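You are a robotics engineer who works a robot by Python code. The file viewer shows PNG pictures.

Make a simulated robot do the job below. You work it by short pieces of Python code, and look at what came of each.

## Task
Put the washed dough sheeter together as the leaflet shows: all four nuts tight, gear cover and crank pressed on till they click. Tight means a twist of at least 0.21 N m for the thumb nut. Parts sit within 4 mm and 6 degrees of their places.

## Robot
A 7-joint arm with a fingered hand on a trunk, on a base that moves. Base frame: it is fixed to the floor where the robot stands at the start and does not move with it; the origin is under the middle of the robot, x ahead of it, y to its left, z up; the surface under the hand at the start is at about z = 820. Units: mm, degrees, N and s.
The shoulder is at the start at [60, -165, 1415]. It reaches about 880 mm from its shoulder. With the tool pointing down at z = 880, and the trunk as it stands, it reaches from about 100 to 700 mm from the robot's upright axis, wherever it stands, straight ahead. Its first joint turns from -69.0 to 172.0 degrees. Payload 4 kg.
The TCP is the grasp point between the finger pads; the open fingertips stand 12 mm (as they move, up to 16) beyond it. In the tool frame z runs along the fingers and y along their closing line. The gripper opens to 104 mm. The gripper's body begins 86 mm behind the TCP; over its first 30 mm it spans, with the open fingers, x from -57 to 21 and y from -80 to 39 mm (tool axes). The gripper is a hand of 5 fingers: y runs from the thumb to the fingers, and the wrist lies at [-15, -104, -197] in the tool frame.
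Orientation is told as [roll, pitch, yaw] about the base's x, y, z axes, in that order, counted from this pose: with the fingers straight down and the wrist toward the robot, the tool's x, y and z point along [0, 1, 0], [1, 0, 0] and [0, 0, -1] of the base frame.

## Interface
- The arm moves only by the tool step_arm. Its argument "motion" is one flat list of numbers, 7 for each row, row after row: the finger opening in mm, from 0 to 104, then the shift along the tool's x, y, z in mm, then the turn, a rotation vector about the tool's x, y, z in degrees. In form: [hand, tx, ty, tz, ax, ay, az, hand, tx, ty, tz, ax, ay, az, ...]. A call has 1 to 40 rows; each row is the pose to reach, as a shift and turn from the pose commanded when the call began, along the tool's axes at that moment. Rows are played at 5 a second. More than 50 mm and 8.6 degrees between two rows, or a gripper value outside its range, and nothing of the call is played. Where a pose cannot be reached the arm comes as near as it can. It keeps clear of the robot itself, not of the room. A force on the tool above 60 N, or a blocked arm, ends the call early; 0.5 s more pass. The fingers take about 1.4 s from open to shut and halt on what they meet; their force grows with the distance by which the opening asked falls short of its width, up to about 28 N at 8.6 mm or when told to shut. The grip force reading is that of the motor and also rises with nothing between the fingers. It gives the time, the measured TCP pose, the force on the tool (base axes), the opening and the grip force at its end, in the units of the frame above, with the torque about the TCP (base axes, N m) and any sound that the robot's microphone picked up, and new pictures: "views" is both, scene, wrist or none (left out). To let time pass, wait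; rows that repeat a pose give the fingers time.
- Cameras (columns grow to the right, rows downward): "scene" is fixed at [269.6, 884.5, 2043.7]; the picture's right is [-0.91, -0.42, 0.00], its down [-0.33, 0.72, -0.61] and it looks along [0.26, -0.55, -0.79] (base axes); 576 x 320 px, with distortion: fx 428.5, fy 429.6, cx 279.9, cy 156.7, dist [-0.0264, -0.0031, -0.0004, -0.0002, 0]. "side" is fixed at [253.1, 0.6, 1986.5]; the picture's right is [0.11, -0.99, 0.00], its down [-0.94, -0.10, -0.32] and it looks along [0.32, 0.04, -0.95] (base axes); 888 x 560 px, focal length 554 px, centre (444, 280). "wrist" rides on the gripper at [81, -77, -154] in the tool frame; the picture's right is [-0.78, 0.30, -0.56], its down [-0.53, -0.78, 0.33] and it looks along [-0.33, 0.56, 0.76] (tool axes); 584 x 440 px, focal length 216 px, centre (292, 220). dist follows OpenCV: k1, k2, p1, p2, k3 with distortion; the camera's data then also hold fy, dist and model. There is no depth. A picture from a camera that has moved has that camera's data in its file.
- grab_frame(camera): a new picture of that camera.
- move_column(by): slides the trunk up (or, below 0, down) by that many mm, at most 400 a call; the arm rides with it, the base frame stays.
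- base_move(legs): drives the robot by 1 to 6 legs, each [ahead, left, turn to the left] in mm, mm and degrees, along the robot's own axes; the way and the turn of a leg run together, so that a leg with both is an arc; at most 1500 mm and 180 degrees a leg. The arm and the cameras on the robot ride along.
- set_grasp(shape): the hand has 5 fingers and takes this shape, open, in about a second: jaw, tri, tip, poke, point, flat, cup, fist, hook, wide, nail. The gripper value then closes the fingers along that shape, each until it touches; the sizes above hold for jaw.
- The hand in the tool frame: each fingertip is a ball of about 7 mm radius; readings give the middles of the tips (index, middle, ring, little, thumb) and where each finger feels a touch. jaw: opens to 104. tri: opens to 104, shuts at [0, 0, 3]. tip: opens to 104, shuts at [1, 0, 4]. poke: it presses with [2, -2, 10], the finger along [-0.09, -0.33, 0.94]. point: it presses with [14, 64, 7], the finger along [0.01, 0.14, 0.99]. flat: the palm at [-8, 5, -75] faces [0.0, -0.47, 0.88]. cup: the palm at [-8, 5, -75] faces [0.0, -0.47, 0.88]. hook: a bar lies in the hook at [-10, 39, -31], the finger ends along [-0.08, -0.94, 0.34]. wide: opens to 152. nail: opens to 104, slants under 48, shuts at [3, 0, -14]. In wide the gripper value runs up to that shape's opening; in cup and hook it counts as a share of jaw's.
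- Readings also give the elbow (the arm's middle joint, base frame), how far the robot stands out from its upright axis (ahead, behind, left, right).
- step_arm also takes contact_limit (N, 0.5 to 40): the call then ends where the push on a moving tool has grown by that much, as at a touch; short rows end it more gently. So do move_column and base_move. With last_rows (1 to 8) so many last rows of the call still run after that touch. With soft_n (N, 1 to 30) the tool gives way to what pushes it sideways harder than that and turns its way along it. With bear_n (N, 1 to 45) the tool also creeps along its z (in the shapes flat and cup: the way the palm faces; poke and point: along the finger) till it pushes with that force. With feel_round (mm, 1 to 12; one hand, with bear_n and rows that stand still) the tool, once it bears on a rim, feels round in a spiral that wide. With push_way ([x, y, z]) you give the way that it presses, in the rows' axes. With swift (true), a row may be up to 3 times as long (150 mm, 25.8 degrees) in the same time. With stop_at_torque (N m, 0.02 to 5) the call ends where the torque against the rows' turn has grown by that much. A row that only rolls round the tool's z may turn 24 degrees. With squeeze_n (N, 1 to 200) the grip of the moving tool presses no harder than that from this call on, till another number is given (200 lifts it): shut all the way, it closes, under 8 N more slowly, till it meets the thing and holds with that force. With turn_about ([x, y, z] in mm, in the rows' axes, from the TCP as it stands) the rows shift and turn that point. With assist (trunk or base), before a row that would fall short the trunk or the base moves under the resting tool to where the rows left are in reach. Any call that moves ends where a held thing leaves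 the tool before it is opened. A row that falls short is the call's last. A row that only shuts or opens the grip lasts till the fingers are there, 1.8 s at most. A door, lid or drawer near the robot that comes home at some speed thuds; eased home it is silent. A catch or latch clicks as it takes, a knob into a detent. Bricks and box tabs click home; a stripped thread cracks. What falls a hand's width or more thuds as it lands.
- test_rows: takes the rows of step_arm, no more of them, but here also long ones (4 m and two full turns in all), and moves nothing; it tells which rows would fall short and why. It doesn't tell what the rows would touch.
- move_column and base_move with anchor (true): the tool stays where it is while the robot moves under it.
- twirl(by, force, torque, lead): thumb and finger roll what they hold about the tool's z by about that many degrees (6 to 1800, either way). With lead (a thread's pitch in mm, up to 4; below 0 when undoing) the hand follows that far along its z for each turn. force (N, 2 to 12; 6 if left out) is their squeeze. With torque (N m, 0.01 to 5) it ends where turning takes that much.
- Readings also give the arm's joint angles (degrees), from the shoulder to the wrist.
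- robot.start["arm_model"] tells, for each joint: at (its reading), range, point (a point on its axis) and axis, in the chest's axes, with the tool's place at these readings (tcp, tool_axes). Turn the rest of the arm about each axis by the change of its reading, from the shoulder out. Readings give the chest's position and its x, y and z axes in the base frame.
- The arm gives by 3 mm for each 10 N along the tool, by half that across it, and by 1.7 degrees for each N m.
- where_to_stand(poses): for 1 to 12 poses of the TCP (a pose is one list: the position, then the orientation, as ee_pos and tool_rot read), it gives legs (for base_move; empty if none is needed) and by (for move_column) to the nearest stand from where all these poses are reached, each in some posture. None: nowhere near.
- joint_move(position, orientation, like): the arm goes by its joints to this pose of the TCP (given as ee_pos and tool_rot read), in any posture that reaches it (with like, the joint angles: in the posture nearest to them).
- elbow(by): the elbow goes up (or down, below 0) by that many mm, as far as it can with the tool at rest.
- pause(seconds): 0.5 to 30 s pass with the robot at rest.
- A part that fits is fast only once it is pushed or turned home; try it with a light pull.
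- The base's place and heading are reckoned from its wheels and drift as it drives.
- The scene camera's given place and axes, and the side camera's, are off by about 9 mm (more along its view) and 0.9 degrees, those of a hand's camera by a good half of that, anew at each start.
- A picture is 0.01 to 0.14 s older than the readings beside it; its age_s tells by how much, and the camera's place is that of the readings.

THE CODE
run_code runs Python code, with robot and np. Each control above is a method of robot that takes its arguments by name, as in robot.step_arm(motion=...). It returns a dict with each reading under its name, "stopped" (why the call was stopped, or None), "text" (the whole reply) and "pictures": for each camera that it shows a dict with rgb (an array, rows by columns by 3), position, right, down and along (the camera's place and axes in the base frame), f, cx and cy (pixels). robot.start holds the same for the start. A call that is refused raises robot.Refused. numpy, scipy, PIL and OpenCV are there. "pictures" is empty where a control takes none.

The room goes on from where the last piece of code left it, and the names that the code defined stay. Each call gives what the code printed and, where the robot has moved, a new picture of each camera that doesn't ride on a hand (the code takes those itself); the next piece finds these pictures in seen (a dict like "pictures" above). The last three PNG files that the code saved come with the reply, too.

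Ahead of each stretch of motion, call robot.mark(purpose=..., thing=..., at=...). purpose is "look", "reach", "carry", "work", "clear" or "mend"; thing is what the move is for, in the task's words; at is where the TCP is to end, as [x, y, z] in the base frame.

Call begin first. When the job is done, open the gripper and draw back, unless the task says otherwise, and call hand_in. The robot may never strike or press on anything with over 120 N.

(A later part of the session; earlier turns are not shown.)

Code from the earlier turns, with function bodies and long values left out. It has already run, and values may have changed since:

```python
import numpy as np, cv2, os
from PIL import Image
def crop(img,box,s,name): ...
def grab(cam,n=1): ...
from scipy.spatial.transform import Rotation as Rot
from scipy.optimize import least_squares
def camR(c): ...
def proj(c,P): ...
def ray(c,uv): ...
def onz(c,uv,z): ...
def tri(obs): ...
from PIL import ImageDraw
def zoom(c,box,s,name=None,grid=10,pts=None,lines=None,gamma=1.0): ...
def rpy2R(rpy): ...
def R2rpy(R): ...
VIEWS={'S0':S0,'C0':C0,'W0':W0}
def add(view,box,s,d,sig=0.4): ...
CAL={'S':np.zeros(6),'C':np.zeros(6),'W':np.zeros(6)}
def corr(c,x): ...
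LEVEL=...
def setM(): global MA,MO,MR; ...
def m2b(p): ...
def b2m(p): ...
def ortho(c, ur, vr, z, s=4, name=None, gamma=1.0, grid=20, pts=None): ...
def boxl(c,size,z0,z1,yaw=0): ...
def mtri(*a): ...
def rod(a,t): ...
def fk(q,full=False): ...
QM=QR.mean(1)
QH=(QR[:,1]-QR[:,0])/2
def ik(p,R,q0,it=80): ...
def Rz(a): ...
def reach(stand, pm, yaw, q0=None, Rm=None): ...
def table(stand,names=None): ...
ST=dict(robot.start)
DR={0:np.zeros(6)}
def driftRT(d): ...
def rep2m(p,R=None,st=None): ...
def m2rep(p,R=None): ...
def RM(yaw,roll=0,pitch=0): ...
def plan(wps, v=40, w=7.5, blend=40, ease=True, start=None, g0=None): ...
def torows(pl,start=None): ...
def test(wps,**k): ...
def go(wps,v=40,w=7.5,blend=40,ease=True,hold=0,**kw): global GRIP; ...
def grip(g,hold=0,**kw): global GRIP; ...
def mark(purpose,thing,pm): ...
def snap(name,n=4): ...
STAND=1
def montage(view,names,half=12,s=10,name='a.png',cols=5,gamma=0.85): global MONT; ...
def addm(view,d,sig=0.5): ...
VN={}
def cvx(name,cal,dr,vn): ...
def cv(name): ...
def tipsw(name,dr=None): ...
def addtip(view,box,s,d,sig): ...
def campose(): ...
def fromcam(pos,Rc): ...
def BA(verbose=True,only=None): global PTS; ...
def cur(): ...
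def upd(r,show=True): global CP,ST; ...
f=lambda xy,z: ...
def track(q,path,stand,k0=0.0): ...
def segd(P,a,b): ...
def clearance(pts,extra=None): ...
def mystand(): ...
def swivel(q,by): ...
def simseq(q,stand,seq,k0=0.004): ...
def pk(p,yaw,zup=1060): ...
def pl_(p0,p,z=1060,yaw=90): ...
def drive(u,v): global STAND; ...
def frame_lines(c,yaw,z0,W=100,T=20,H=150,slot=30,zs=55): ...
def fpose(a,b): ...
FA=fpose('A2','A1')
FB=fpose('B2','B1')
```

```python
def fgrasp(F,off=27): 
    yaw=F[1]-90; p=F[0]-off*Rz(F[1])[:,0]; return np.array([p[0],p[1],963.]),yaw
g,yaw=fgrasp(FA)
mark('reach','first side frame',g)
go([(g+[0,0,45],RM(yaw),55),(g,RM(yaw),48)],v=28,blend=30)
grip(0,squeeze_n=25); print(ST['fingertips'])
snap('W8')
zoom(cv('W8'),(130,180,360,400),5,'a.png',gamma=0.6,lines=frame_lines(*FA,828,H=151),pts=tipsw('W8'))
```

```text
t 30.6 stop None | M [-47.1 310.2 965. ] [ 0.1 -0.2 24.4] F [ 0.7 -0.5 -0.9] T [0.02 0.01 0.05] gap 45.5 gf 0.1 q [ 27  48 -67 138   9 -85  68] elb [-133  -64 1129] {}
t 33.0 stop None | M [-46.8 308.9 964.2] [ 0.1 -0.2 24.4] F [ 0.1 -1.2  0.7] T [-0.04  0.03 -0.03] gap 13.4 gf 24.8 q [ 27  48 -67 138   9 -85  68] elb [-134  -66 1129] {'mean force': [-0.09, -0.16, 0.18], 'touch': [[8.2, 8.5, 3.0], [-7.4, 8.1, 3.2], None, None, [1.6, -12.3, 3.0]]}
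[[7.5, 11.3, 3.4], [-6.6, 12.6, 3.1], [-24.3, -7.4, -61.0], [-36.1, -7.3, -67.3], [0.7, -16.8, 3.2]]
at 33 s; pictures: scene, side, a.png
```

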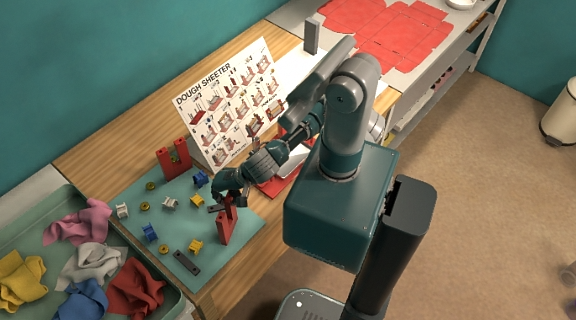

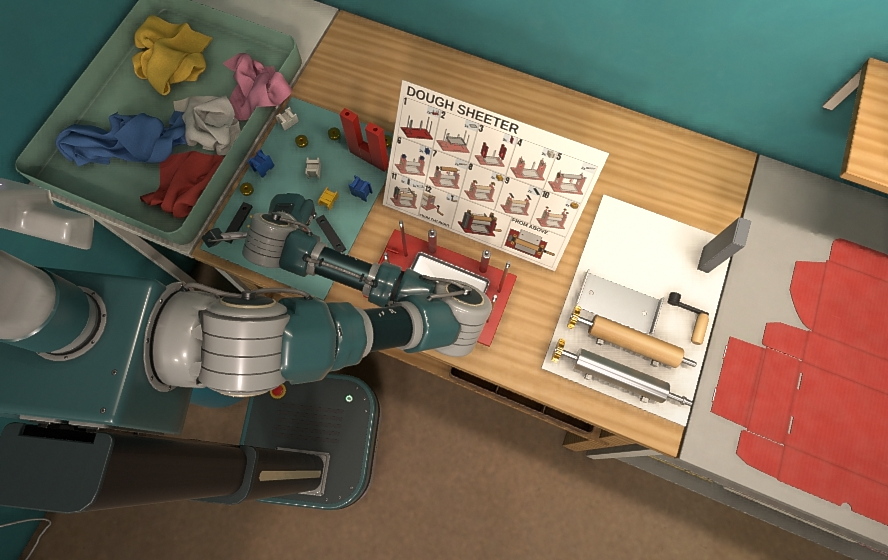

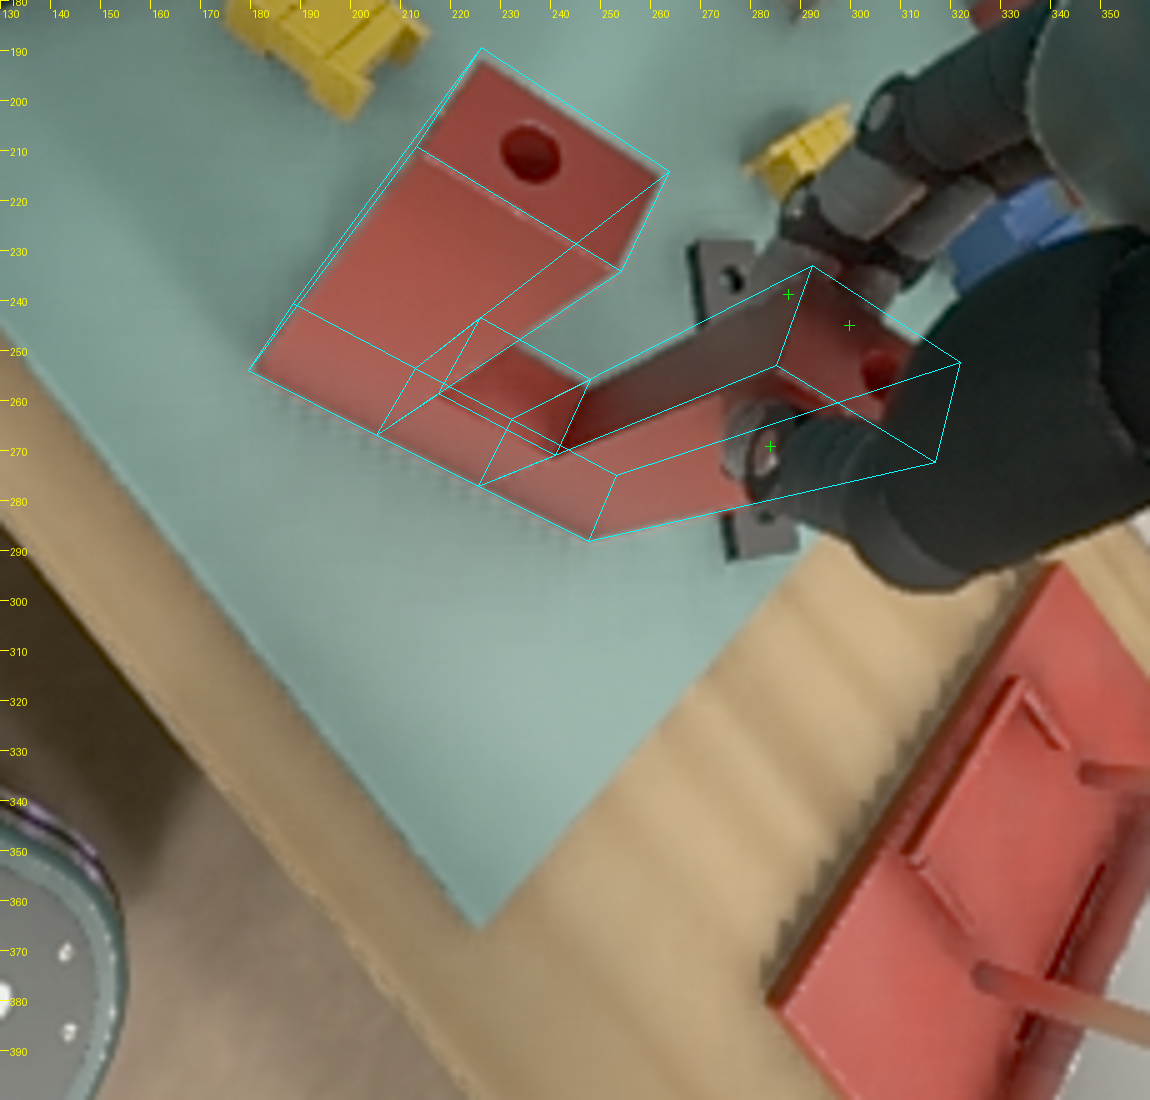

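```python
from scipy.ndimage import map_coordinates, gaussian_filter
class Body:
    def __init__(s,segs=(),boxes=(),cyls=(),circs=(),p=(0,0,0),R=np.eye(3)):
        s.segs=[np.array(x,float) for x in segs]; s.boxes=[np.array(b,float) for b in boxes]; s.cyls=[(np.array(a,float),np.array(b,float),r) for a,b,r in cyls]; s.circs=[(np.array(a,float),np.array(n,float),r) for a,n,r in circs]; s.p=np.array(p,float); s.R=np.array(R,float)
    def samples(s,camM,step=3.0):
        c=s.R.T@(camM-s.p); P=[];Tn=[]
        def seg(a,b):
            L=np.linalg.norm(b-a); m=min(1.8,L*.3); n=int(np.clip(L/step,1,30))
            for t in (np.linspace(m,L-m,n) if n>1 else [L/2]): P.append(a+(b-a)*t/L); Tn.append((b-a)/L)
        for a,b in s.segs: seg(a,b)
        for a,b,r in s.cyls:
            ax=(b-a)/np.linalg.norm(b-a); d=c-a; d-=ax*(d@ax); D=np.linalg.norm(d); d/=D; e=np.cross(ax,d)
            if D>r*1.05:
                for sg in(1,-1):
                    o=r*(d*r/D+sg*e*np.sqrt(1-r*r/D/D)); seg(a+o,b+o)
        for a,n,r in s.circs:
            e=np.cross(n,[.3,.5,.81]); e/=np.linalg.norm(e); f=np.cross(n,e)
            for t in np.linspace(0,2*np.pi,max(10,int(2*np.pi*r/step*1.3)),endpoint=False): P.append(a+r*(e*np.cos(t)+f*np.sin(t))); Tn.append(-e*np.sin(t)+f*np.cos(t))
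        return np.array(P),np.array(Tn)
    def hides(s,camM,PM,eps=0.25):
        o=s.R.T@(camM-s.p); D=(PM-s.p)@s.R-o; hid=np.zeros(len(PM),bool)
        for lo,hi in s.boxes:
            with np.errstate(all='ignore'): t1=(lo+eps-o)/D; t2=(hi-eps-o)/D
            a=np.minimum(t1,t2).max(1); b=np.maximum(t1,t2).min(1); hid|=(a<b)&(a<1)&(b>0)
        for A,B,r in s.cyls:
            L=np.linalg.norm(B-A); ax=(B-A)/L; oo=o-A; oa=oo@ax; da=D@ax; op=oo-ax*oa; dp=D-da[:,None]*ax
            qa=(dp*dp).sum(1); qb=dp@op; qc=op@op-(r-eps)**2; disc=qb*qb-qa*qc
            with np.errstate(all='ignore'):
                sq=np.sqrt(np.maximum(disc,0)); a=(-qb-sq)/qa; b=(-qb+sq)/qa; t1=(eps-oa)/da; t2=(L-eps-oa)/da
            a=np.maximum(a,np.minimum(t1,t2)); b=np.minimum(b,np.maximum(t1,t2)); hid|=(disc>0)&(a<b)&(a<1)&(b>0)
        return hid
def prism(poly,ax,lo,hi):
    def P(q,w):
        l=list(q); l.insert(ax,w); return np.array(l,float)
    S=[]
    for i in range(len(poly)):
        a,b=poly[i],poly[(i+1)%len(poly)]; S+=[(P(a,lo),P(b,lo)),(P(a,hi),P(b,hi)),(P(a,lo),P(a,hi))]
    return S
def rect(u0,u1,v0,v1,z): 
    q=[(u0,v0,z),(u1,v0,z),(u1,v1,z),(u0,v1,z)]; return [(q[i],q[(i+1)%4]) for i in range(4)]
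def mkframe(W=99,T=20,H=151,sl=30,zs=55,**k):
    w,t,s=W/2,T/2,sl/2
    return Body(prism([(-w,0),(w,0),(w,H),(s,H),(s,zs),(-s,zs),(-s,H),(-w,H)],1,-t,t),[((-w,-t,0),(-s,t,H)),((s,-t,0),(w,t,H)),((-w,-t,0),(w,t,zs))],circs=[((x,0,H),(0,0,1),5.1) for x in(-36,36)],**k)
ZB=835.3; ZM=828.0; ZT=1010.9
SC={}
SC['base']=Body(rect(-84.3,83.7,-134.6,158.6,ZB),[((-84.3,-134.6,825),(83.7,158.6,ZB))])
SC['rods']=Body(cyls=[((u,v,ZB),(u,v,ZT-2),4) for u in(-35.9,35.9) for v in(-109.7,109.7)]+[((69.2,v,ZB),(69.2,v,930),8) for v in(-59.8,59.8)],circs=[((u,v,ZT),(0,0,1),3) for u in(-35.9,35.9) for v in(-109.7,109.7)])
SC['tray']=Body([],[((-72,-84,ZB),(48,84,855))])
g=[b2m(PTS[k]) for k in('gFL','gFR')]
SC['matL']=Body([(g[0],g[1]),(g[1],g[1]+[250,0.5,0])])
l=[b2m(PTS[k]) for k in('lTL','lTR','lBR','lBL')]
SC['leaf']=Body([(l[0],l[1]),(l[1],l[2]),(l[3],l[0])])
SC['FA']=mkframe(p=[*FA[0][:2],ZM],R=Rz(FA[1])); SC['FB']=mkframe(p=[*FB[0][:2],ZM],R=Rz(FB[1]))
HANDPOLY=np.array([(334,200),(340,180),(352,169),(370,168),(440,215),(478,243),(584,240),(584,440),(468,440),(410,360),(407,335),(364,290),(352,240),(338,220)],np.float32)
def handmask(c):
    m=np.zeros((440,584),np.uint8); cv2.fillPoly(m,[HANDPOLY.astype(np.int32)],1)
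    cc=corr(c,CAL['W']); tp=c['tp'];R=c['tR']; t=c['tips']
    def cap(a,b,ra,rb):
        for s in np.linspace(0,1,25):
            P=tp+R@(np.array(a)*(1-s)+np.array(b)*s); d=(P-cc['position'])@cc['along']; u,v=proj(cc,P)[0]; cv2.circle(m,(int(u),int(v)),int((ra*(1-s)+rb*s)*216/d+1.5),1,-1)
    base=np.array([0,-42,-82.]); mid=(base+t[4])/2+[0,-9,0]
    cap(base,mid,20,13); cap(mid,t[4],13,8)
    for i,k in enumerate([(12,33,-82),(-8,35,-85),(-28,30,-85),(-45,25,-90)]):
        mid=(np.array(k)+t[i])/2+[0,10,0]; cap(k,mid,11,10); cap(mid,t[i],10,7)
    return m
def pcam(c,PM): return proj(c,m2b(PM))
def assoc(view,c,name,rng,thr=5,step=3.0,usehand=True):
    V=VIEWS[view]
    if 'g' not in V: V['g']=gaussian_filter(255*(V['f32']/255)**0.6,(0.5,0.5,0))
    if view[0]=='W' and 'mask' not in V: V['mask']=handmask(V)
    b=SC[name]; cm=b2m(c['position']); P,Tn=b.samples(cm,step); PM=P@b.R.T+b.p
    ok=(m2b(PM)-c['position'])@c['along']>25
    for k,o in SC.items(): ok&=~o.hides(cm,PM)
    P,Tn,PM=P[ok],Tn[ok],PM[ok]
    if not len(P): return None
    q=pcam(c,PM); t=pcam(c,PM+Tn@b.R.T*0.5)-q; t/=np.linalg.norm(t,axis=1)[:,None]+1e-9; n=np.c_[-t[:,1],t[:,0]]
    H,Wd=V['g'].shape[:2]; ok=(q[:,0]>3)&(q[:,0]<Wd-3)&(q[:,1]>3)&(q[:,1]<H-3)
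    if 'mask' in V and usehand: ok[ok]&=V['mask'][q[ok,1].astype(int),q[ok,0].astype(int)]==0
    P,q,t,n=P[ok],q[ok],t[ok],n[ok]
    if not len(P): return None
    s=np.arange(-rng-1,rng+1.01,0.25); X=q[:,None,None,:]+s[None,:,None,None]*n[:,None,None,:]+np.array([-1,0,1.])[None,None,:,None]*t[:,None,None,:]-0.5
    I=np.stack([map_coordinates(V['g'][...,k],[X[...,1],X[...,0]],order=1,mode='nearest').mean(2) for k in range(3)],-1)
    G=np.linalg.norm(I[:,4:]-I[:,:-4],axis=2); ss=s[2:-2]
    pk=np.zeros_like(G,bool); pk[:,1:-1]=(G[:,1:-1]>=G[:,2:])&(G[:,1:-1]>=G[:,:-2])
    sc=np.where(pk,np.sqrt(G)*np.exp(-0.5*(ss/(rng*0.7))**2),0); j=np.clip(sc.argmax(1),1,G.shape[1]-2); i=np.arange(len(P))
    a,b_,c_=G[i,j-1],G[i,j],G[i,j+1]; d=ss[j]+0.25*np.clip(0.5*(a-c_)/np.minimum(a-2*b_+c_,-1e-6),-1,1)
    ok=(b_>thr)&(sc.max(1)>0)
    return P[ok],(q+n*d[:,None])[ok],n[ok],np.clip(b_[ok]/20,0.3,1)
def fitcam(view,names,sig=(2,2,2,.25,.25,.25),rngs=(3,2,1.3),show=True):
    x=VN.get(view,np.zeros(6)).copy(); sig=np.array(sig)
    for rng in rngs:
        c=cvx(view,CAL,DR,x); A=[(k,assoc(view,c,k,rng)) for k in names]; A=[(a[0]@SC[k].R.T+SC[k].p,)+a[1:] for k,a in A if a is not None]
        PM,q,n,w=[np.concatenate([a[i] for a in A]) for i in range(4)]
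        f=lambda x:np.r_[((pcam(cvx(view,CAL,DR,x),PM)-q)*n).sum(1)*w/0.5,x/sig*2]
        s=least_squares(f,x,loss='soft_l1',f_scale=0.7); x=s.x
    VN[view]=x
    if show: print(view,'cam',np.round(x,2),'n',len(PM),'med',np.round(np.median(np.abs(s.fun[:-6]/w))*.5,2))
def fitbody(name,views,sig=(4,4,4,3,3,3),rngs=(4,2.5,1.5,1.2),piv=(0,0,0),show=True,step=2.0,usehand=True):
    b=SC[name]; p0,R0_=b.p.copy(),b.R.copy(); x=np.zeros(6); sig=np.array(sig,float); piv=np.array(piv,float); cams={v:cv(v) for v in views}
    def pose(x):
        R=Rot.from_rotvec(np.radians(x[3:])).as_matrix()@R0_; return p0+R0_@piv+x[:3]-R@piv,R
    for rng in rngs:
        A=[(v,assoc(v,cams[v],name,rng if v[0]=='W' else min(rng,2),step=step,usehand=usehand)) for v in views]; A=[(v,a) for v,a in A if a is not None]
        def f(x):
            p,R=pose(x); return np.concatenate([((pcam(cams[v],a[0]@R.T+p)-a[1])*a[2]).sum(1)*a[3]/0.5 for v,a in A]+[x/sig*2])
        s=least_squares(f,x,loss='soft_l1',f_scale=0.7); x=s.x; b.p,b.R=pose(x)
    if show: print(name,'p',np.round(b.p,2),'rpy',np.round(Rot.from_matrix(b.R).as_euler('xyz',degrees=True),2),'n',len(s.fun)-6,'med',np.round(np.median(np.abs(s.fun[:-6]))*.5,2),'sd',np.round(np.sqrt(np.diag(np.linalg.inv(s.jac.T@s.jac)))*2,2))
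    return s
def show(view,box,s,name,names=None,gamma=0.65,pts=None):
    c=cv(view); im=zoom(c,box,s,gamma=gamma,grid=20 if s<5 else 10,pts=None if pts is None else m2b(pts)); d=ImageDraw.Draw(im); cm=b2m(c['position'])
    for k in (names if names is not None else SC):
        b=SC[k]
        if not(b.segs or b.cyls or b.circs): continue
        P,Tn=b.samples(cm,1.2); PM=P@b.R.T+b.p; ok=(m2b(PM)-c['position'])@c['along']>25
        for o in SC.values(): ok&=~o.hides(cm,PM)
        if ok.any():
            for X,Y in (pcam(c,PM[ok])-box[:2])*s: d.ellipse([X-1,Y-1,X+1,Y+1],fill=(0,255,255))
    im.save(name)
for v in('W4','W6','W7','W8'):
    print(np.round(VN.get(v,0),2)); fitcam(v,['base','rods','matL','leaf'])
fitbody('FA',['W8']); fitbody('FA',['W7','S0','C0']); 
show('W8',(0,0,584,440),2.4,'a.png'); 
m=handmask(VIEWS['W8']); Image.fromarray(np.clip(VIEWS['W8']['f32']*1.5+m[...,None]*np.array([70,0,0]),0,255).astype(np.uint8)).save('b.png')
show('W4',(0,0,400,400),3,'c.png')
```

```text
[ 0.32  0.38 -0.3   0.08 -0.05  0.03]
W4 cam [ 0.15  0.15 -0.18  0.08 -0.09  0.06] n 322 med 0.42
[ 0.18 -0.63  0.01 -0.06 -0.02 -0.04]
W6 cam [ 0.88 -0.78 -0.42 -0.02  0.09 -0.1 ] n 471 med 0.31
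[ 0.15 -0.07 -0.17 -0.02  0.01 -0.02]
W7 cam [-0.02 -0.65 -0.5   0.06 -0.07 -0.01] n 392 med 0.27
0
W8 cam [ 0.16 -2.33 -0.89  0.21 -0.08  0.07] n 266 med 0.24
FA p [-58.37 333.73 827.09] rpy [ -0.19   0.32 113.65] n 336 med 0.33 sd [0.33 0.26 0.73 0.14 0.16 0.32]
FA p [-59.02 333.59 827.2 ] rpy [-9.0000e-02 -2.0000e-02  1.1428e+02] n 1052 med 0.24 sd [0.22 0.36 0.44 0.16 0.11 0.17]
at 33 s; pictures: a.png, b.png, c.png
```

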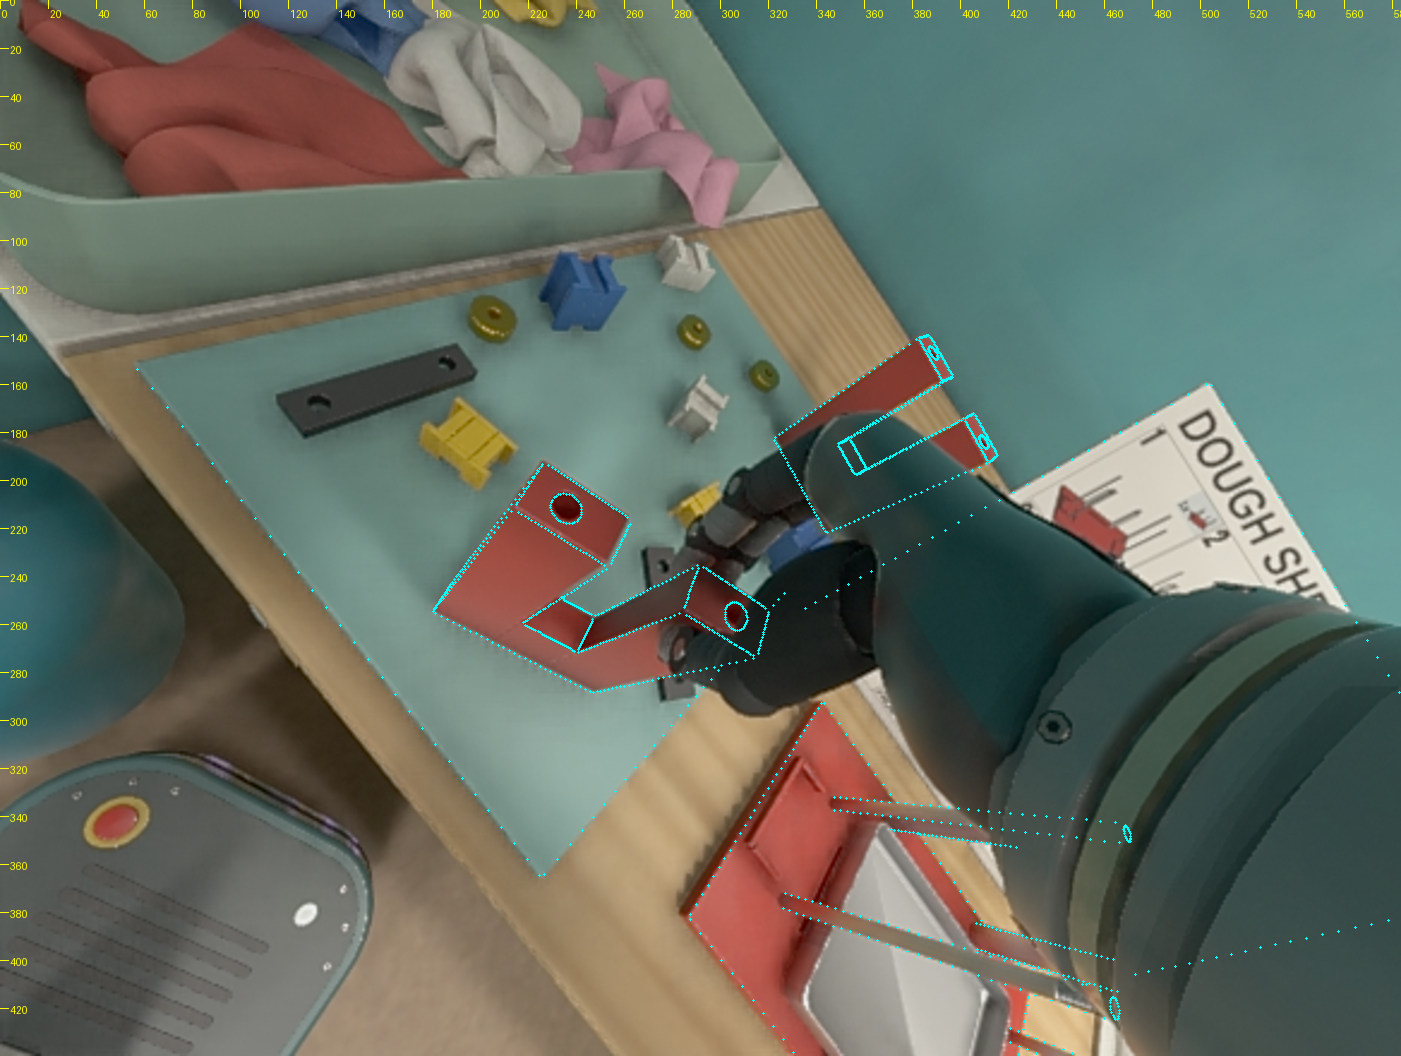

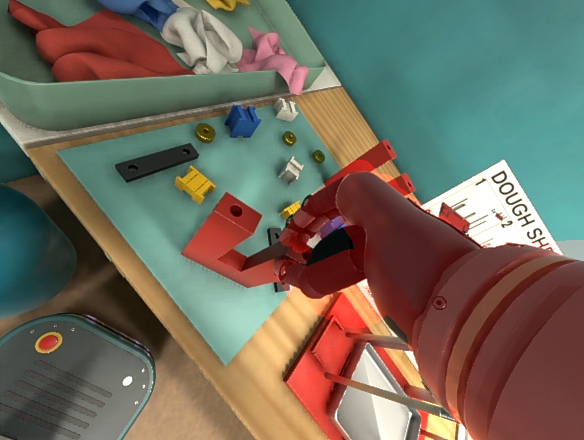

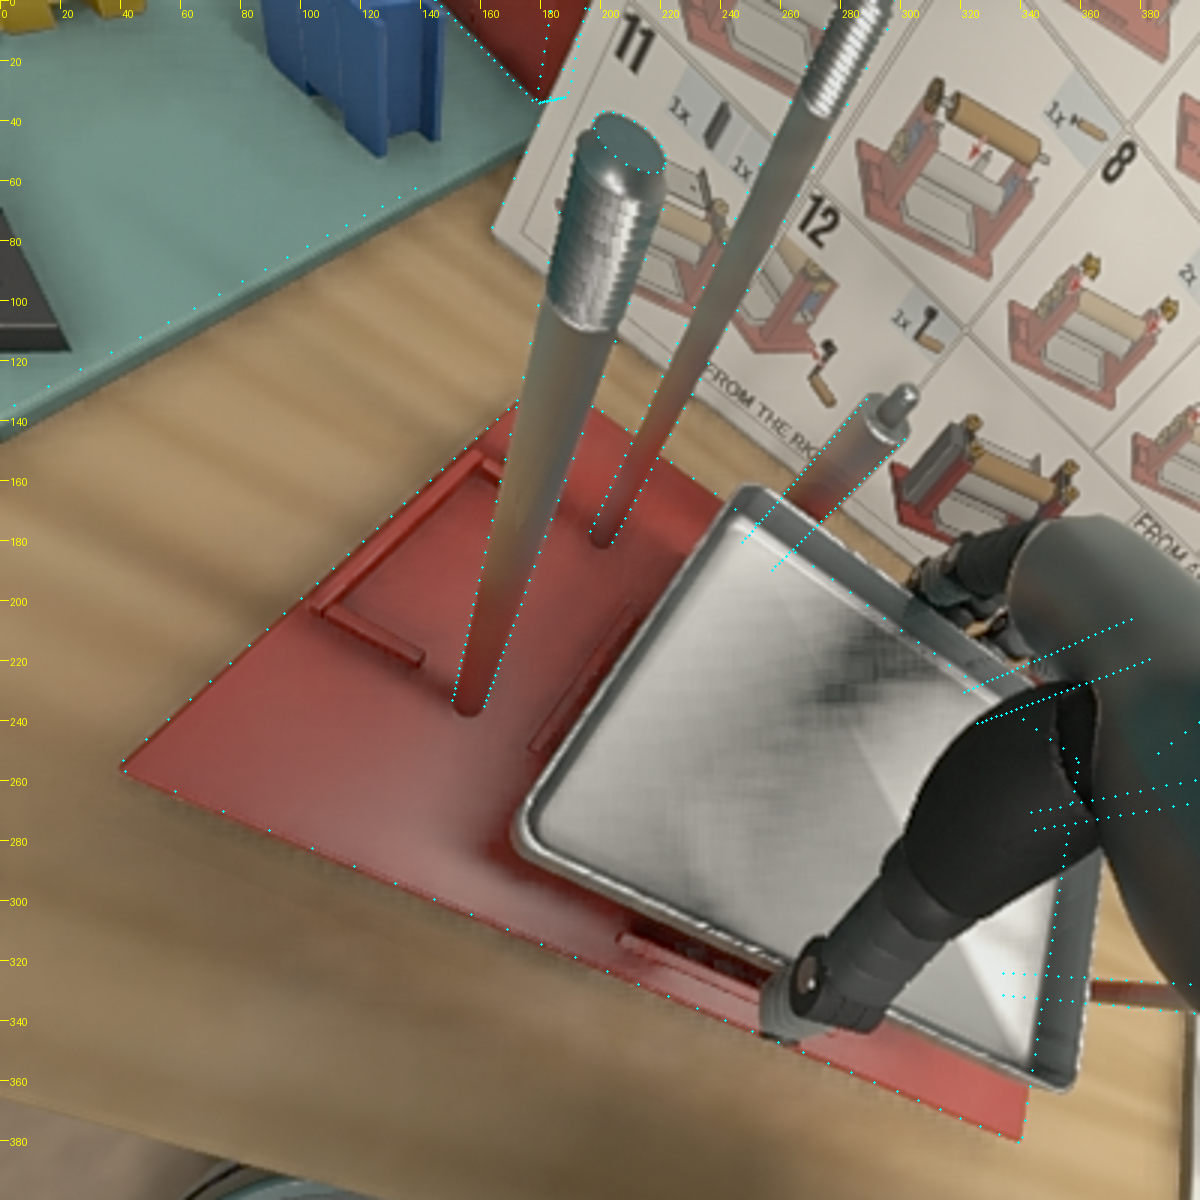

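```python
def _samples(s,camM,step=3.0,ns=None):
    c=s.R.T@(camM-s.p); P=[];Tn=[]; s._ns=[]; it=iter(ns) if ns is not None else None
    def cnt(n):
        n=next(it) if it else n; s._ns.append(n); return n
    def seg(a,b):
        L=np.linalg.norm(b-a)+1e-9; m=min(1.8,L*.3); n=cnt(int(np.clip(L/step,1,30 if step>1.5 else 80)))
        t=np.linspace(m,L-m,n) if n>1 else np.array([L/2]); P.append(a+np.outer(t/L,b-a)); Tn.append(np.tile((b-a)/L,(n,1)))
    for a,b in s.segs: seg(a,b)
    for a,b,r in s.cyls:
        ax=(b-a)/np.linalg.norm(b-a); d=c-a; d-=ax*(d@ax); D=max(np.linalg.norm(d),r*1.05); d/=np.linalg.norm(d); e=np.cross(ax,d)
        for sg in(1,-1):
            o=r*(d*r/D+sg*e*np.sqrt(1-r*r/D/D)); seg(a+o,b+o)
    for a,n,r in s.circs:
        e=np.cross(n,[.3,.5,.81]); e/=np.linalg.norm(e); f=np.cross(n,e); t=np.linspace(0,2*np.pi,cnt(max(10,int(2*np.pi*r/step*1.3))),endpoint=False)[:,None]
        P.append(a+r*(e*np.cos(t)+f*np.sin(t))); Tn.append(-e*np.sin(t)+f*np.cos(t))
    return np.vstack(P),np.vstack(Tn)
Body.samples=_samples
def fitparams(items,x0,sig,rngs=(2.5,1.5,1.2),step=2.0):
    # items: list of (name, maker(x)->Body, views)
    x0=np.array(x0,float); x=x0.copy(); sig=np.array(sig,float)
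    for rng in rngs:
        A=[]
        for name,mk,views in items: SC[name]=mk(x)
        for j,(name,mk,views) in enumerate(items):
            for v in views:
                c=cv(v); a=assoc(v,c,name,rng if v[0]=='W' else min(rng,1.5),step=step)
                if a is None or not len(a[0]): continue
                cm=b2m(c['position']); Pall,_=SC[name].samples(cm,step); ns=list(SC[name]._ns)
                idx=np.array([np.argmin(((Pall-p)**2).sum(1)) for p in a[0]]); A.append((j,c,cm,ns,idx,a))
        def f(x):
            r=[]; B=[it[1](x) for it in items]
            for j,c,cm,ns,idx,a in A:
                b=B[j]; P=b.samples(cm,step,ns)[0][idx]; r.append(((pcam(c,P@b.R.T+b.p)-a[1])*a[2]).sum(1)*a[3]/0.5)
            return np.concatenate(r+[(x-x0)/sig*2])
        s=least_squares(f,x,loss='soft_l1',f_scale=0.7,max_nfev=15); x=s.x
    for name,mk,views in items: SC[name]=mk(x)
    print('x',np.round(x,2).tolist(),'\n sd',np.round(np.sqrt(np.diag(np.linalg.inv(s.jac.T@s.jac)))*2,2).tolist(),'n',len(s.fun),'med',np.round(np.median(np.abs(s.fun))*.5,2))
    return x
def mkrods(x): return Body(cyls=[((u,v,ZB),(u,v,ZT-20),x[0]) for u in(-x[1],x[1]) for v in(-x[2],x[2])]+[((u,v,ZT-20),(u,v,ZT-2),x[3]) for u in(-x[1],x[1]) for v in(-x[2],x[2])]+[((x[4],v,ZB),(x[4],v,930),x[6]) for v in(-x[5],x[5])],circs=[((u,v,ZT),(0,0,1),3) for u in(-x[1],x[1]) for v in(-x[2],x[2])],p=(x[7],x[8],0))
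XR=fitparams([('rods',mkrods,['W1','W4','W5','W6','W7','W8'])],[3.7,35.9,109.7,3.9,69.2,59.8,8,0,0],[1]*9)
XG=fitparams([('matL',lambda x:Body(rect(0,x[0],0,x[1],0),p=(x[2],x[3],827.7),R=Rz(x[4])),['S0','C0','W7','W8','W6'])],[436,306.3,-124.5,234.3,-0.3],[5,3,3,3,1])
XB=fitparams([('base',lambda x:Body(rect(x[0],x[1],x[2],x[3],ZB),[((x[0],x[2],825),(x[1],x[3],ZB))]),['W1','W4','W5','W6','W7','W8'])],[-84.3,83.7,-134.6,158.6],[1]*4)
for v in('W4','W6','W7','W8'): fitcam(v,['base','rods','matL','leaf'])
XF=fitparams([('FA',lambda x:mkframe(*x[:5],p=(x[6],x[7],x[5]),R=Rz(x[8])),['W7','S0','C0']),('FB',lambda x:mkframe(*x[:5],p=(x[9],x[10],x[5]),R=Rz(x[11])),['W8','S0','C0']),],[99,20,151,30,55,827.7,-59.3,333.6,114.5,228.2,288.5,80.4],[2,1,2,1,3,.5,2,2,2,2,2,2])
XF2=fitparams([('FA',lambda x:mkframe(*x[:5],p=(x[6],x[7],x[5]),R=Rz(x[8])),['W8'])],XF[:9],[2,1,1,1,3,.3,2,2,2])
show('W8',(160,170,330,300),7,'a.png')
```

```text
x [3.75, 35.85, 109.86, 3.78, 69.92, 59.77, 8.51, -0.16, -0.29] 
 sd [0.04, 0.07, 0.1, 0.07, 0.17, 0.13, 0.09, 0.07, 0.1] n 1383 med 0.2
x [438.08, 307.5, -124.63, 233.93, -0.38] 
 sd [0.44, 0.38, 0.23, 0.29, 0.06] n 447 med 0.14
x [-84.68, 83.48, -134.74, 158.48] 
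 sd [0.16, 0.25, 0.29, 0.17] n 395 med 0.31
W4 cam [ 0.36  0.42 -0.26  0.04 -0.06  0.07] n 352 med 0.21
W6 cam [ 0.13 -0.35 -0.36 -0.06 -0.01 -0.05] n 519 med 0.15
W7 cam [ 0.14 -1.1  -0.88  0.08 -0.05 -0.05] n 501 med 0.2
W8 cam [ 0.38 -2.02 -0.84  0.2  -0.07  0.07] n 322 med 0.15
x [99.15, 19.41, 149.02, 31.59, 52.28, 829.09, -59.11, 333.63, 114.24, 228.63, 288.35, 80.33] 
 sd [0.32, 0.16, 0.68, 0.32, 0.99, 0.67, 0.09, 0.14, 0.14, 0.23, 0.15, 0.33] n 2009 med 0.19
x [99.03, 19.46, 149.42, 31.57, 51.77, 829.08, -59.04, 333.76, 114.28] 
 sd [0.49, 0.27, 0.58, 0.33, 1.06, 0.3, 0.33, 0.13, 0.25] n 339 med 0.21
at 33 s; pictures: a.png
```

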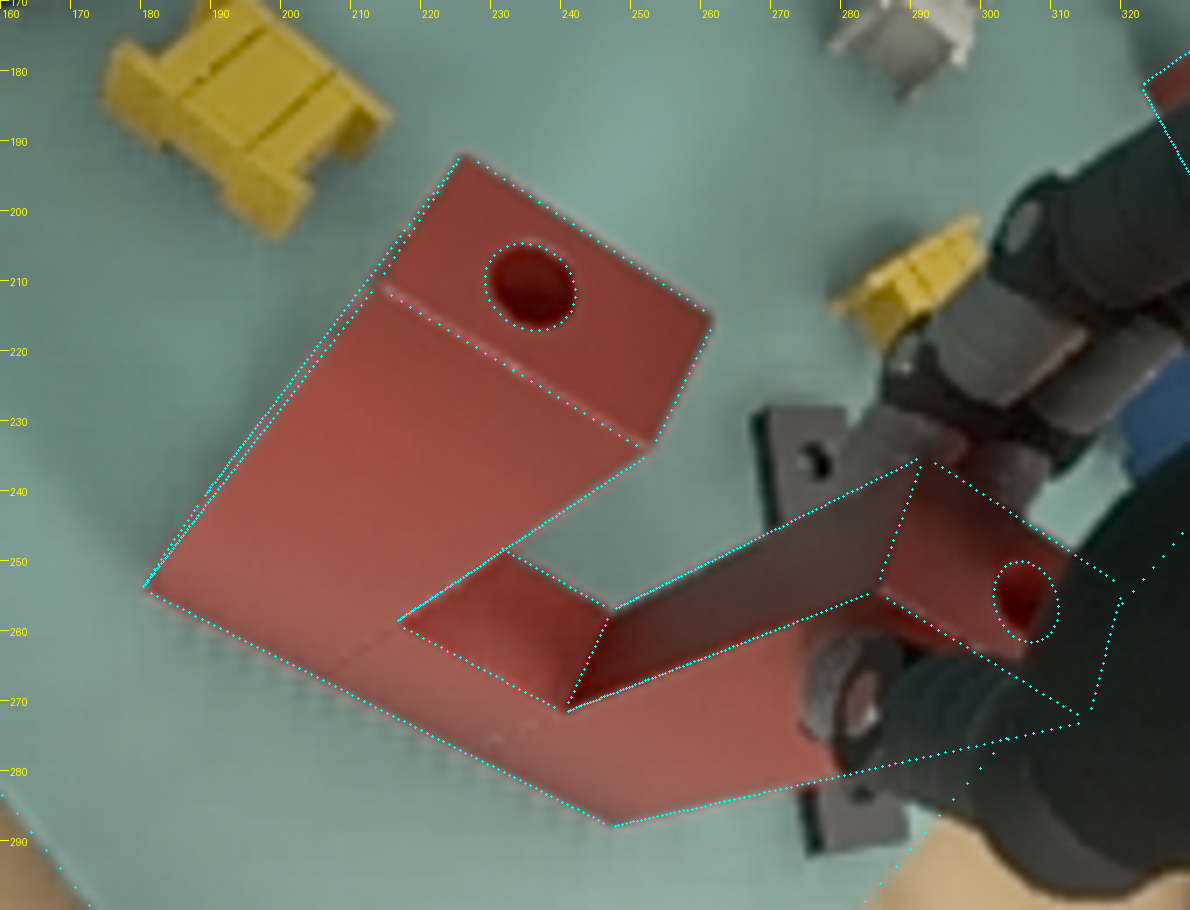

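```python
def campose_m(view):
    c=cv(view); return b2m(c['position']),MR.T@camR(c).T
HELD={}
def attach(name,view):
    p,R=campose_m(view); b=SC[name]; HELD[name]=(R.T@(b.p-p),R.T@b.R)
def place_held(view):
    p,R=campose_m(view)
    for k,(a,B) in HELD.items(): SC[k].p=p+R@a; SC[k].R=R@B
STATIC=['base','rods','matL','leaf']
NV=[20]
def look(held=None,static=None,**k):
    NV[0]+=1; v='W%d'%NV[0]; snap(v); place_held(v); fitcam(v,static or STATIC); place_held(v)
    if held: fitbody(held,[v],**k); attach(held,v)
    return v
def tcp_for(name,p,R):
    # TCP pose that brings the held body to (p,R)
    b=SC[name]; tp,tR=cur(); D=R@b.R.T
    return np.array(p,float)+D@(tp-b.p),D@tR
def chk(wps,**k):
    pl=plan(wps,**k); o=track(ST['joint angles'],pl,mystand(),0.004)
    print('rows',len(pl),'err %.0f clear %.0f lim %.0f'%(max(a[1] for a in o),min(clearance(a[2]) for a in o),min(np.min(QH-np.abs(a[0]-QM)) for a in o)),np.round(o[-1][0]).astype(int),'|',robot.test_rows(motion=torows(pl))['text'].split('\nfingertips')[0])
attach('FA','W8')
tp,tR=tcp_for('FA',(0,-110,1021),Rz(180)); print(tp,R2rpy(tR))
p0=cur()[0]
wps=[(p0+[0,0,55],),((50,270,1150),RM(55)),((65,110,1178),RM(85)),(tp+[0,0,18],tR),(tp,)]
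chk(wps)
mark('carry','first side frame',tp-[0,0,186])
r=go([(p0+[0,0,25],)],v=14)
v=look('FA')
show(v,(130,150,360,330),5,'a.png')
```

```text
[  27.6865085  -109.02845062 1156.10424897] [ 0.12576757 -0.21307929 90.07907273]
rows 18 err 0 clear 94 lim 1 [ 47 107 -59  89 140 -81 -96] | every row is in reach
t 34.2 stop None | M [-47.5 309.9 988.9] [ 0.  -0.1 24.4] F [ 0.9 -0.8 -5.5] T [-0.09 -0.05  0.02] gap 12.5 gf 24.6 q [ 29  48 -65 140  12 -89  67] elb [-125  -63 1131] {'touch': [[7.5, 7.1, 4.2], [-6.7, 8.8, 2.9], None, None, [1.0, -12.0, 1.9]]}
W21 cam [-0.84 -1.8  -0.31  0.18 -0.2  -0.03] n 387 med 0.16
FA p [-58.95 327.45 851.09] rpy [  1.32   3.63 115.93] n 128 med 0.25 sd [0.99 1.51 1.21 0.63 0.34 0.53]
at 34 s; pictures: scene, side, a.png
```

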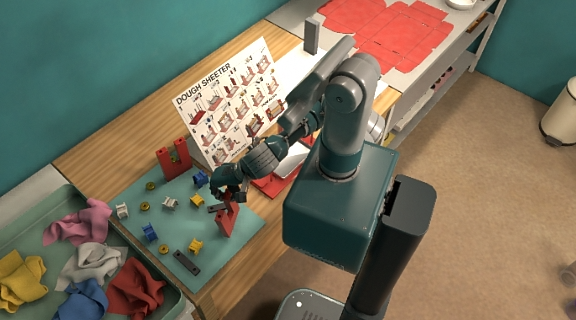

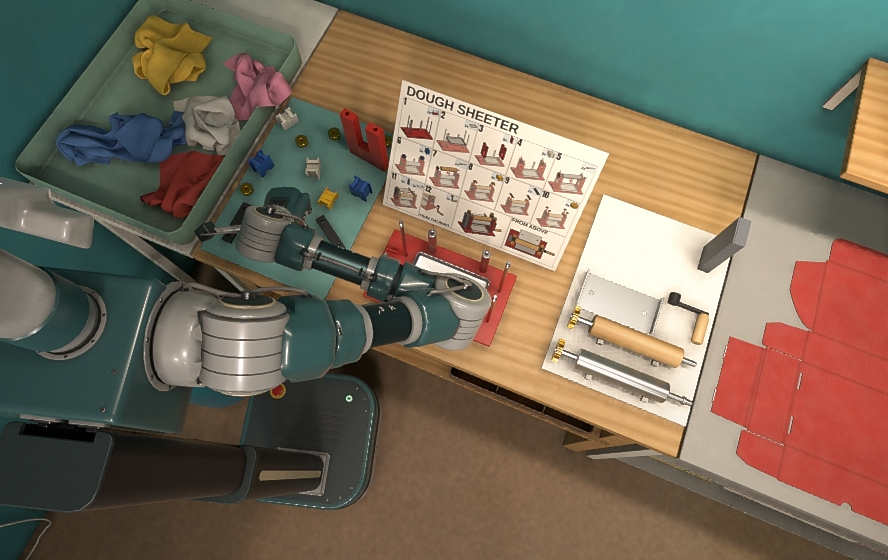

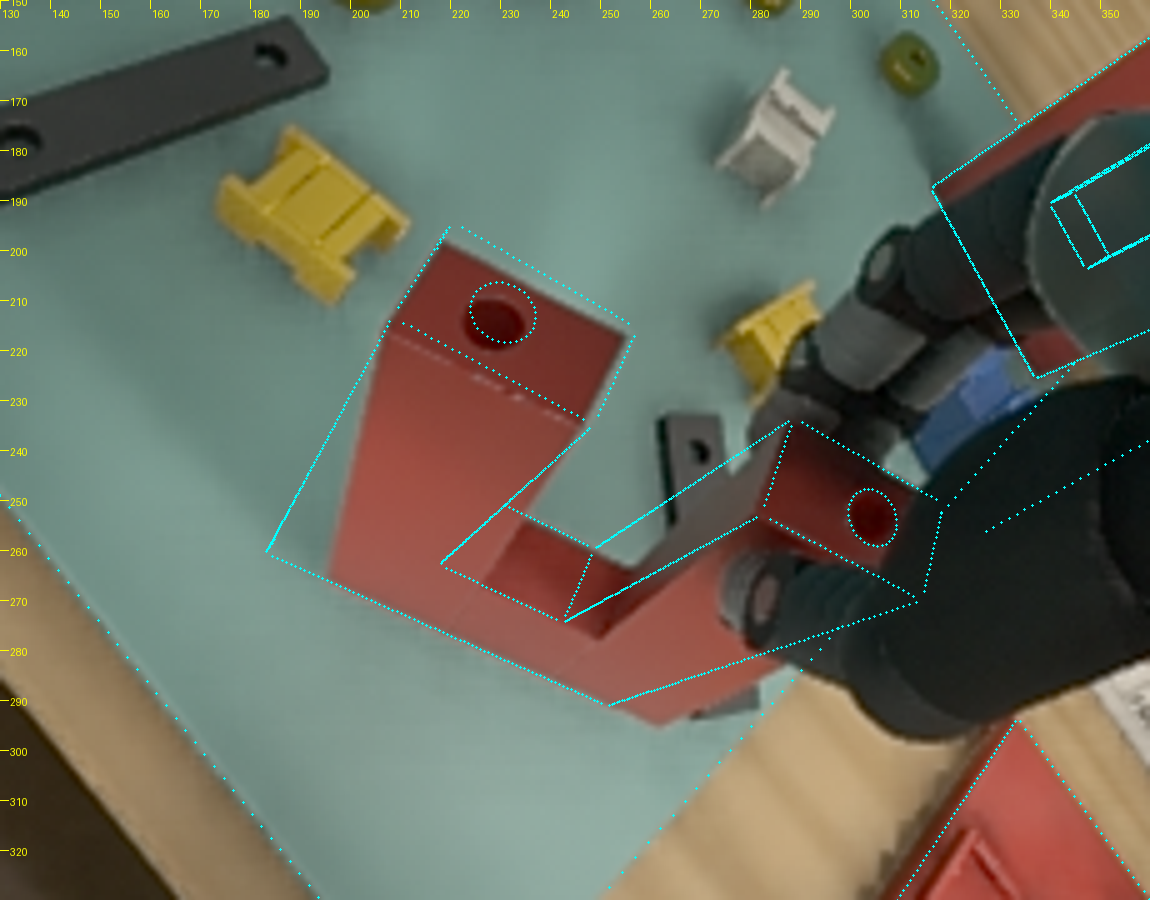

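```python
def nudge(name,rv,piv):
    b=SC[name]; D=Rot.from_rotvec(np.radians(b.R@np.array(rv,float))).as_matrix(); w=b.p+b.R@np.array(piv,float); b.p=w+D@(b.p-w); b.R=D@b.R
nudge('FA',(0,5.5,0),(-27,0,131))
fitbody('FA',[v],sig=(8,8,8,6,6,6),rngs=(5,4,2.5,1.5,1.2),piv=(-27,0,131)); attach('FA',v)
show(v,(160,170,330,310),7,'a.png',['FA'])
print(ST['fingertips'])
tp,tR=cur(); b=SC['FA']; print('tips in frame',[np.round(b.R.T@(tp+tR@np.array(t)-b.p),1) for t in ST['fingertips']])
```

```text
FA p [-51.01 312.63 849.75] rpy [  0.97  10.25 114.47] n 291 med 0.18 sd [0.35 0.14 0.63 0.15 0.15 0.28]
[[7.5, 11.3, 3.4], [-6.0, 12.1, 4.8], [-25.1, -5.1, -64.8], [-37.3, -6.1, -71.1], [0.7, -16.8, 3.2]]
tips in frame [array([-20.6, -11.1, 134.5]), array([-33.6, -11.9, 130.7]), array([-64.8,   6.5, 195.5]), array([-78. ,   7.6, 199.5]), array([-27.3,  17. , 133. ])]
at 34 s; pictures: a.png
```

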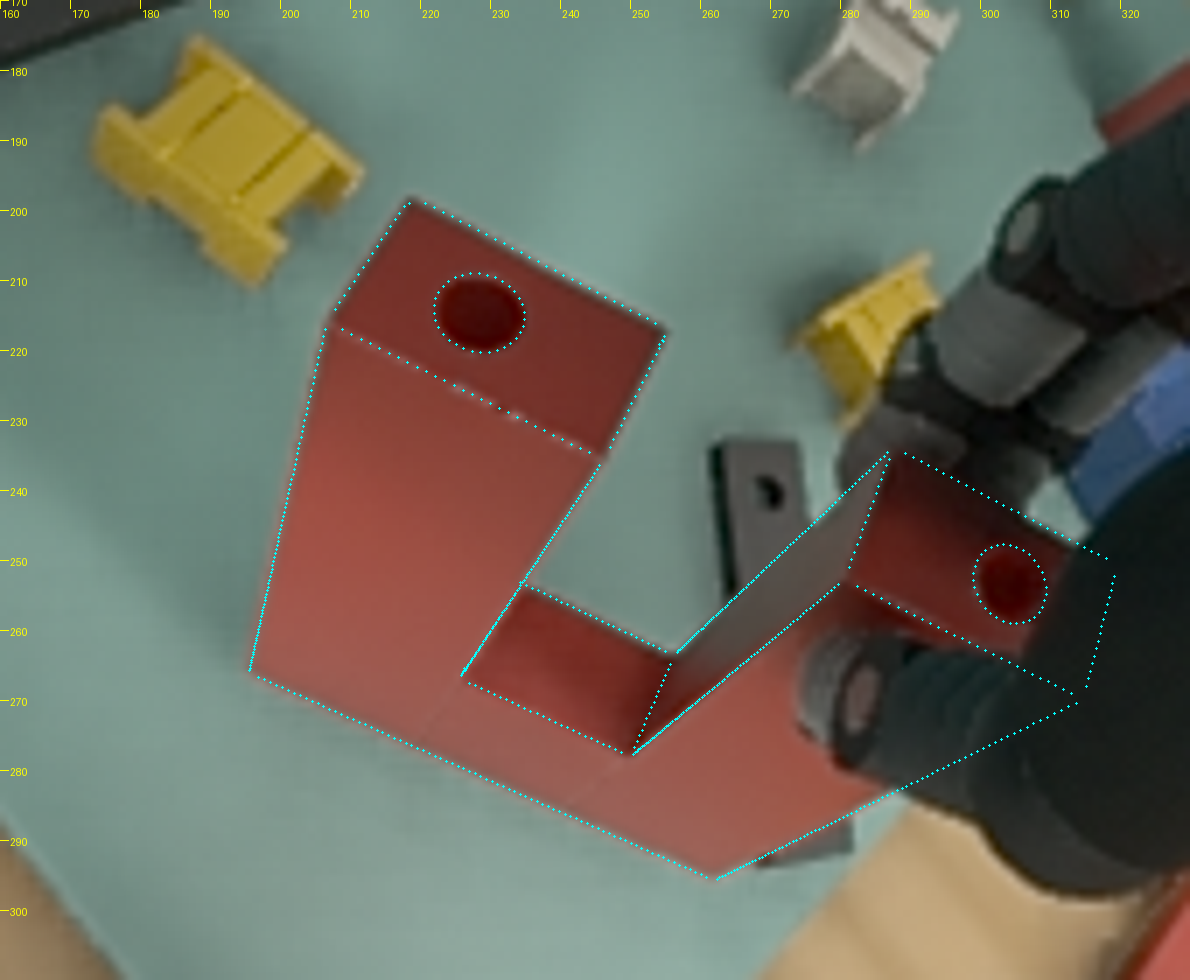

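```python
s=mystand(); print(np.round(s))
A3=(-72.5,363,968); B3=(234,320,968)
def seqf(yaw,uo):
    return [('A',[((-47,309,1010),),((-72,363,1010),RM(114.5)),(A3,)]),
    ('A>R',[((-72,363,1030),),((50,270,1160),RM((114.5+yaw)/2)),((70,100,1178),RM(yaw*.8+23)),((uo,-110,1175),RM(yaw)),((uo,-110,1160),)]),('dn',[((uo,-110,975),)]),
    ('B',[((uo,-110,1050),),((100,120,1060),RM(40+yaw/2)),((234,320,1020),RM(80)),(B3,)]),('B>L',[((234,320,1030),),((140,260,1165),RM(40+yaw/2)),((uo,110,1175),RM(yaw)),((uo,110,1160),)]),('dn',[((uo,110,975),)])]
for st in [s,(s[0],s[1],s[2],1415),(s[0]-60,s[1]-60,s[2],1415),(s[0]-20,s[1]-140,s[2],1415)]:
  for yaw,uo in[(0,32.5),(180,-32.5)]:
    print(np.round(st),yaw); simseq(ST['joint angles'],st,seqf(yaw,uo))
```

```text
[-415.  272.   16. 1340.]
[-415.  272.   16. 1340.] 0
 A      err    0 clear   93 lim   2 [ 49  48 -75 119  80 -57 -37] [ -66  -42 1186]
 A>R    err    0 clear  127 lim  12 [ 62 125 -73 122  86 -41  22] [-378 -187 1428]
 dn     err    0 clear   69 lim  22 [  69  110 -108  114   41  -22   55] [-310 -204 1372]
 B      err    0 clear   19 lim  21 [ 62  38 -71  66  97 -55 -49] [ -18   18 1216]
 B>L    err    0 clear   27 lim   0 [ 72  94 -68 144  59 -77  70] [-216 -191 1349]
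 dn     err    0 clear   69 lim   0 [ 50  84 -87 134  19 -61  91] [-178 -176 1308]
[-415.  272.   16. 1340.] 180
 A      err    0 clear   93 lim   2 [ 49  48 -75 119  80 -57 -37] [ -66  -42 1186]
 A>R    err   55 clear  127 lim   0 [  20  105  -31  102  115 -113 -159] [-229 -185 1421]
 dn     err    0 clear   69 lim   4 [  14   88  -42   94   99  -97 -160] [-197 -185 1322]
 B      err    0 clear   19 lim   5 [ 49  31 -43  66  78 -68 -49] [ -40   43 1158]
 B>L    err    0 clear   28 lim   1 [  81   73  -77  116  124 -112 -113] [-109 -138 1328]
 dn     err    0 clear   69 lim   4 [  62   68  -86  108  104  -93 -125] [-102 -124 1275]
[-415.  272.   16. 1415.] 0
 A      err    0 clear  149 lim   5 [ 51  46 -89 110  80 -45 -43] [ -59  -29 1259]
 A>R    err    0 clear  160 lim  12 [ 55 120 -82 121  71 -28  34] [-348 -191 1507]
 dn     err    0 clear   69 lim  17 [  80  101 -130  106   12  -18   84] [-269 -202 1413]
 B      err    0 clear   19 lim  24 [ 59  34 -77  55 105 -48 -59] [ -18   43 1271]
 B>L    err    0 clear   27 lim   1 [ 65  92 -80 143  42 -69  78] [-208 -189 1417]
 dn     err    0 clear   69 lim   2 [ 45  77 -93 124   7 -57  99] [-156 -160 1348]
[-415.  272.   16. 1415.] 180
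 A      err    0 clear  149 lim   5 [ 51  46 -89 110  80 -45 -43] [ -59  -29 1259]
 A>R    err    0 clear  160 lim   0 [  69   95  -81  101  104 -112 -157] [-226 -194 1424]
 dn     err    0 clear   69 lim   5 [  54   82  -93   86  100  -86 -163] [-165 -169 1375]
 B      err    0 clear   19 lim  10 [ 60  34 -78  55 106 -47 -59] [ -18   42 1272]
 B>L    err    0 clear   28 lim   8 [  69   72  -76  115  114 -106 -118] [-112 -137 1377]
 dn     err    0 clear   69 lim  11 [  52   63  -85  100   98  -88 -130] [ -98 -108 1312]
[-475.  212.   16. 1415.] 0
 A      err    0 clear  142 lim   6 [ 52  34 -82  94  86 -51 -49] [ -99  -26 1239]
 A>R    err    0 clear  153 lim  20 [ 53 107 -72 120  62 -40  48] [-340 -259 1472]
 dn     err    0 clear   69 lim  25 [ 46  90 -92 105  18 -26  86] [-262 -246 1400]
 B      err    4 clear   23 lim   5 [ 66   6 -65   7 105 -57 -82] [ -65  146 1287]
 B>L    err    1 clear   28 lim   6 [ 64  74 -74 132  43 -78  78] [-184 -205 1374]
 dn     err    0 clear   69 lim  13 [ 45  65 -83 115  16 -62  90] [-176 -179 1303]
[-475.  212.   16. 1415.] 180
 A      err    0 clear  142 lim   6 [ 52  34 -82  94  86 -51 -49] [ -99  -26 1239]
 A>R    err    0 clear  154 lim   1 [  90   82 -100   94  107 -113 -150] [-215 -227 1413]
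 dn     err    0 clear   69 lim   4 [  67   70 -104   79  104  -88 -159] [-169 -192 1361]
 B      err    4 clear   23 lim   5 [ 67   6 -79   7 119 -56 -82] [ -65  146 1287]
 B>L    err    0 clear   28 lim   6 [  76   58  -82  101  115 -106 -117] [-110 -138 1373]
 dn     err    0 clear   69 lim  10 [  60   50  -88   86  101  -91 -130] [-109 -107 1300]
[-435.  132.   16. 1415.] 0
 A      err    0 clear  106 lim   6 [ 53  22 -85  91  78 -50 -38] [ -52  -39 1226]
 A>R    err    0 clear  147 lim   8 [ 50 105 -69 134  48 -50  68] [-285 -338 1467]
 dn     err    0 clear   69 lim  10 [ 38  86 -86 118   9 -41  96] [-211 -321 1384]
 B      err    0 clear   19 lim  18 [ 63   6 -69  24  98 -51 -64] [ -32   64 1269]
 B>L    err    0 clear   27 lim   8 [ 66  59 -77 136  39 -93  89] [ -83 -225 1344]
 dn     err    0 clear   69 lim   9 [ 47  53 -88 119  13 -76  97] [-105 -210 1267]
[-435.  132.   16. 1415.] 180
 A      err    0 clear  106 lim   6 [ 53  22 -85  91  78 -50 -38] [ -52  -39 1226]
 A>R    err    0 clear  147 lim   4 [  73   81  -81  109  111 -109 -133] [-169 -303 1397]
 dn     err    0 clear   69 lim   7 [  55   70  -89   94  100  -88 -143] [-137 -273 1339]
 B      err    0 clear   19 lim  19 [ 64   7 -73  24 102 -50 -64] [ -31   63 1272]
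 B>L    err    0 clear   28 lim  10 [  71   49  -75  106  114 -104 -102] [ -46 -173 1342]
 dn     err    0 clear   69 lim  13 [  56   43  -83   92   98  -90 -117] [ -62 -150 1269]
at 34 s; pictures: none, as the robot has not moved
```

```python
ex=Rz(114.4)[:,0]; o=np.array([-47.0,309.3,0])
mark('mend','first side frame',o+[0,0,964])
go([(o+24.7*ex+[0,0,977],),(o+11.8*ex+[0,0,970.5],),(o+[0,0,964],)],v=9,blend=4)
HELD.clear(); SC['FA']=mkframe(*XF[:5],p=(-59,333.6,829),R=Rz(114.3))
v=look(); fitbody('FA',[v],sig=(8,8,2,6,6,6),rngs=(5,4,2.5,1.5,1.2))
show(v,(160,170,330,310),7,'a.png',['FA'])
```

```text
t 36.2 stop None | M [-46.4 309.  966.2] [ 0.1 -0.1 24.4] F [-0.8  0.1 -1.9] T [-0.03  0.05  0.04] gap 13.3 gf 24.8 q [ 26  48 -66 138   9 -85  67] elb [-132  -65 1126] {'touch': [[9.3, 8.4, 3.3], [-11.7, 7.0, 2.6], None, None, [3.3, -12.3, 2.6]]}
W22 cam [ 0.09 -1.36 -0.25  0.07  0.02  0.12] n 323 med 0.17
FA p [-62.76 334.43 829.34] rpy [  2.54  -0.   110.93] n 301 med 0.17 sd [0.27 0.24 0.59 0.12 0.13 0.25]
at 36 s; pictures: scene, side, a.png
```

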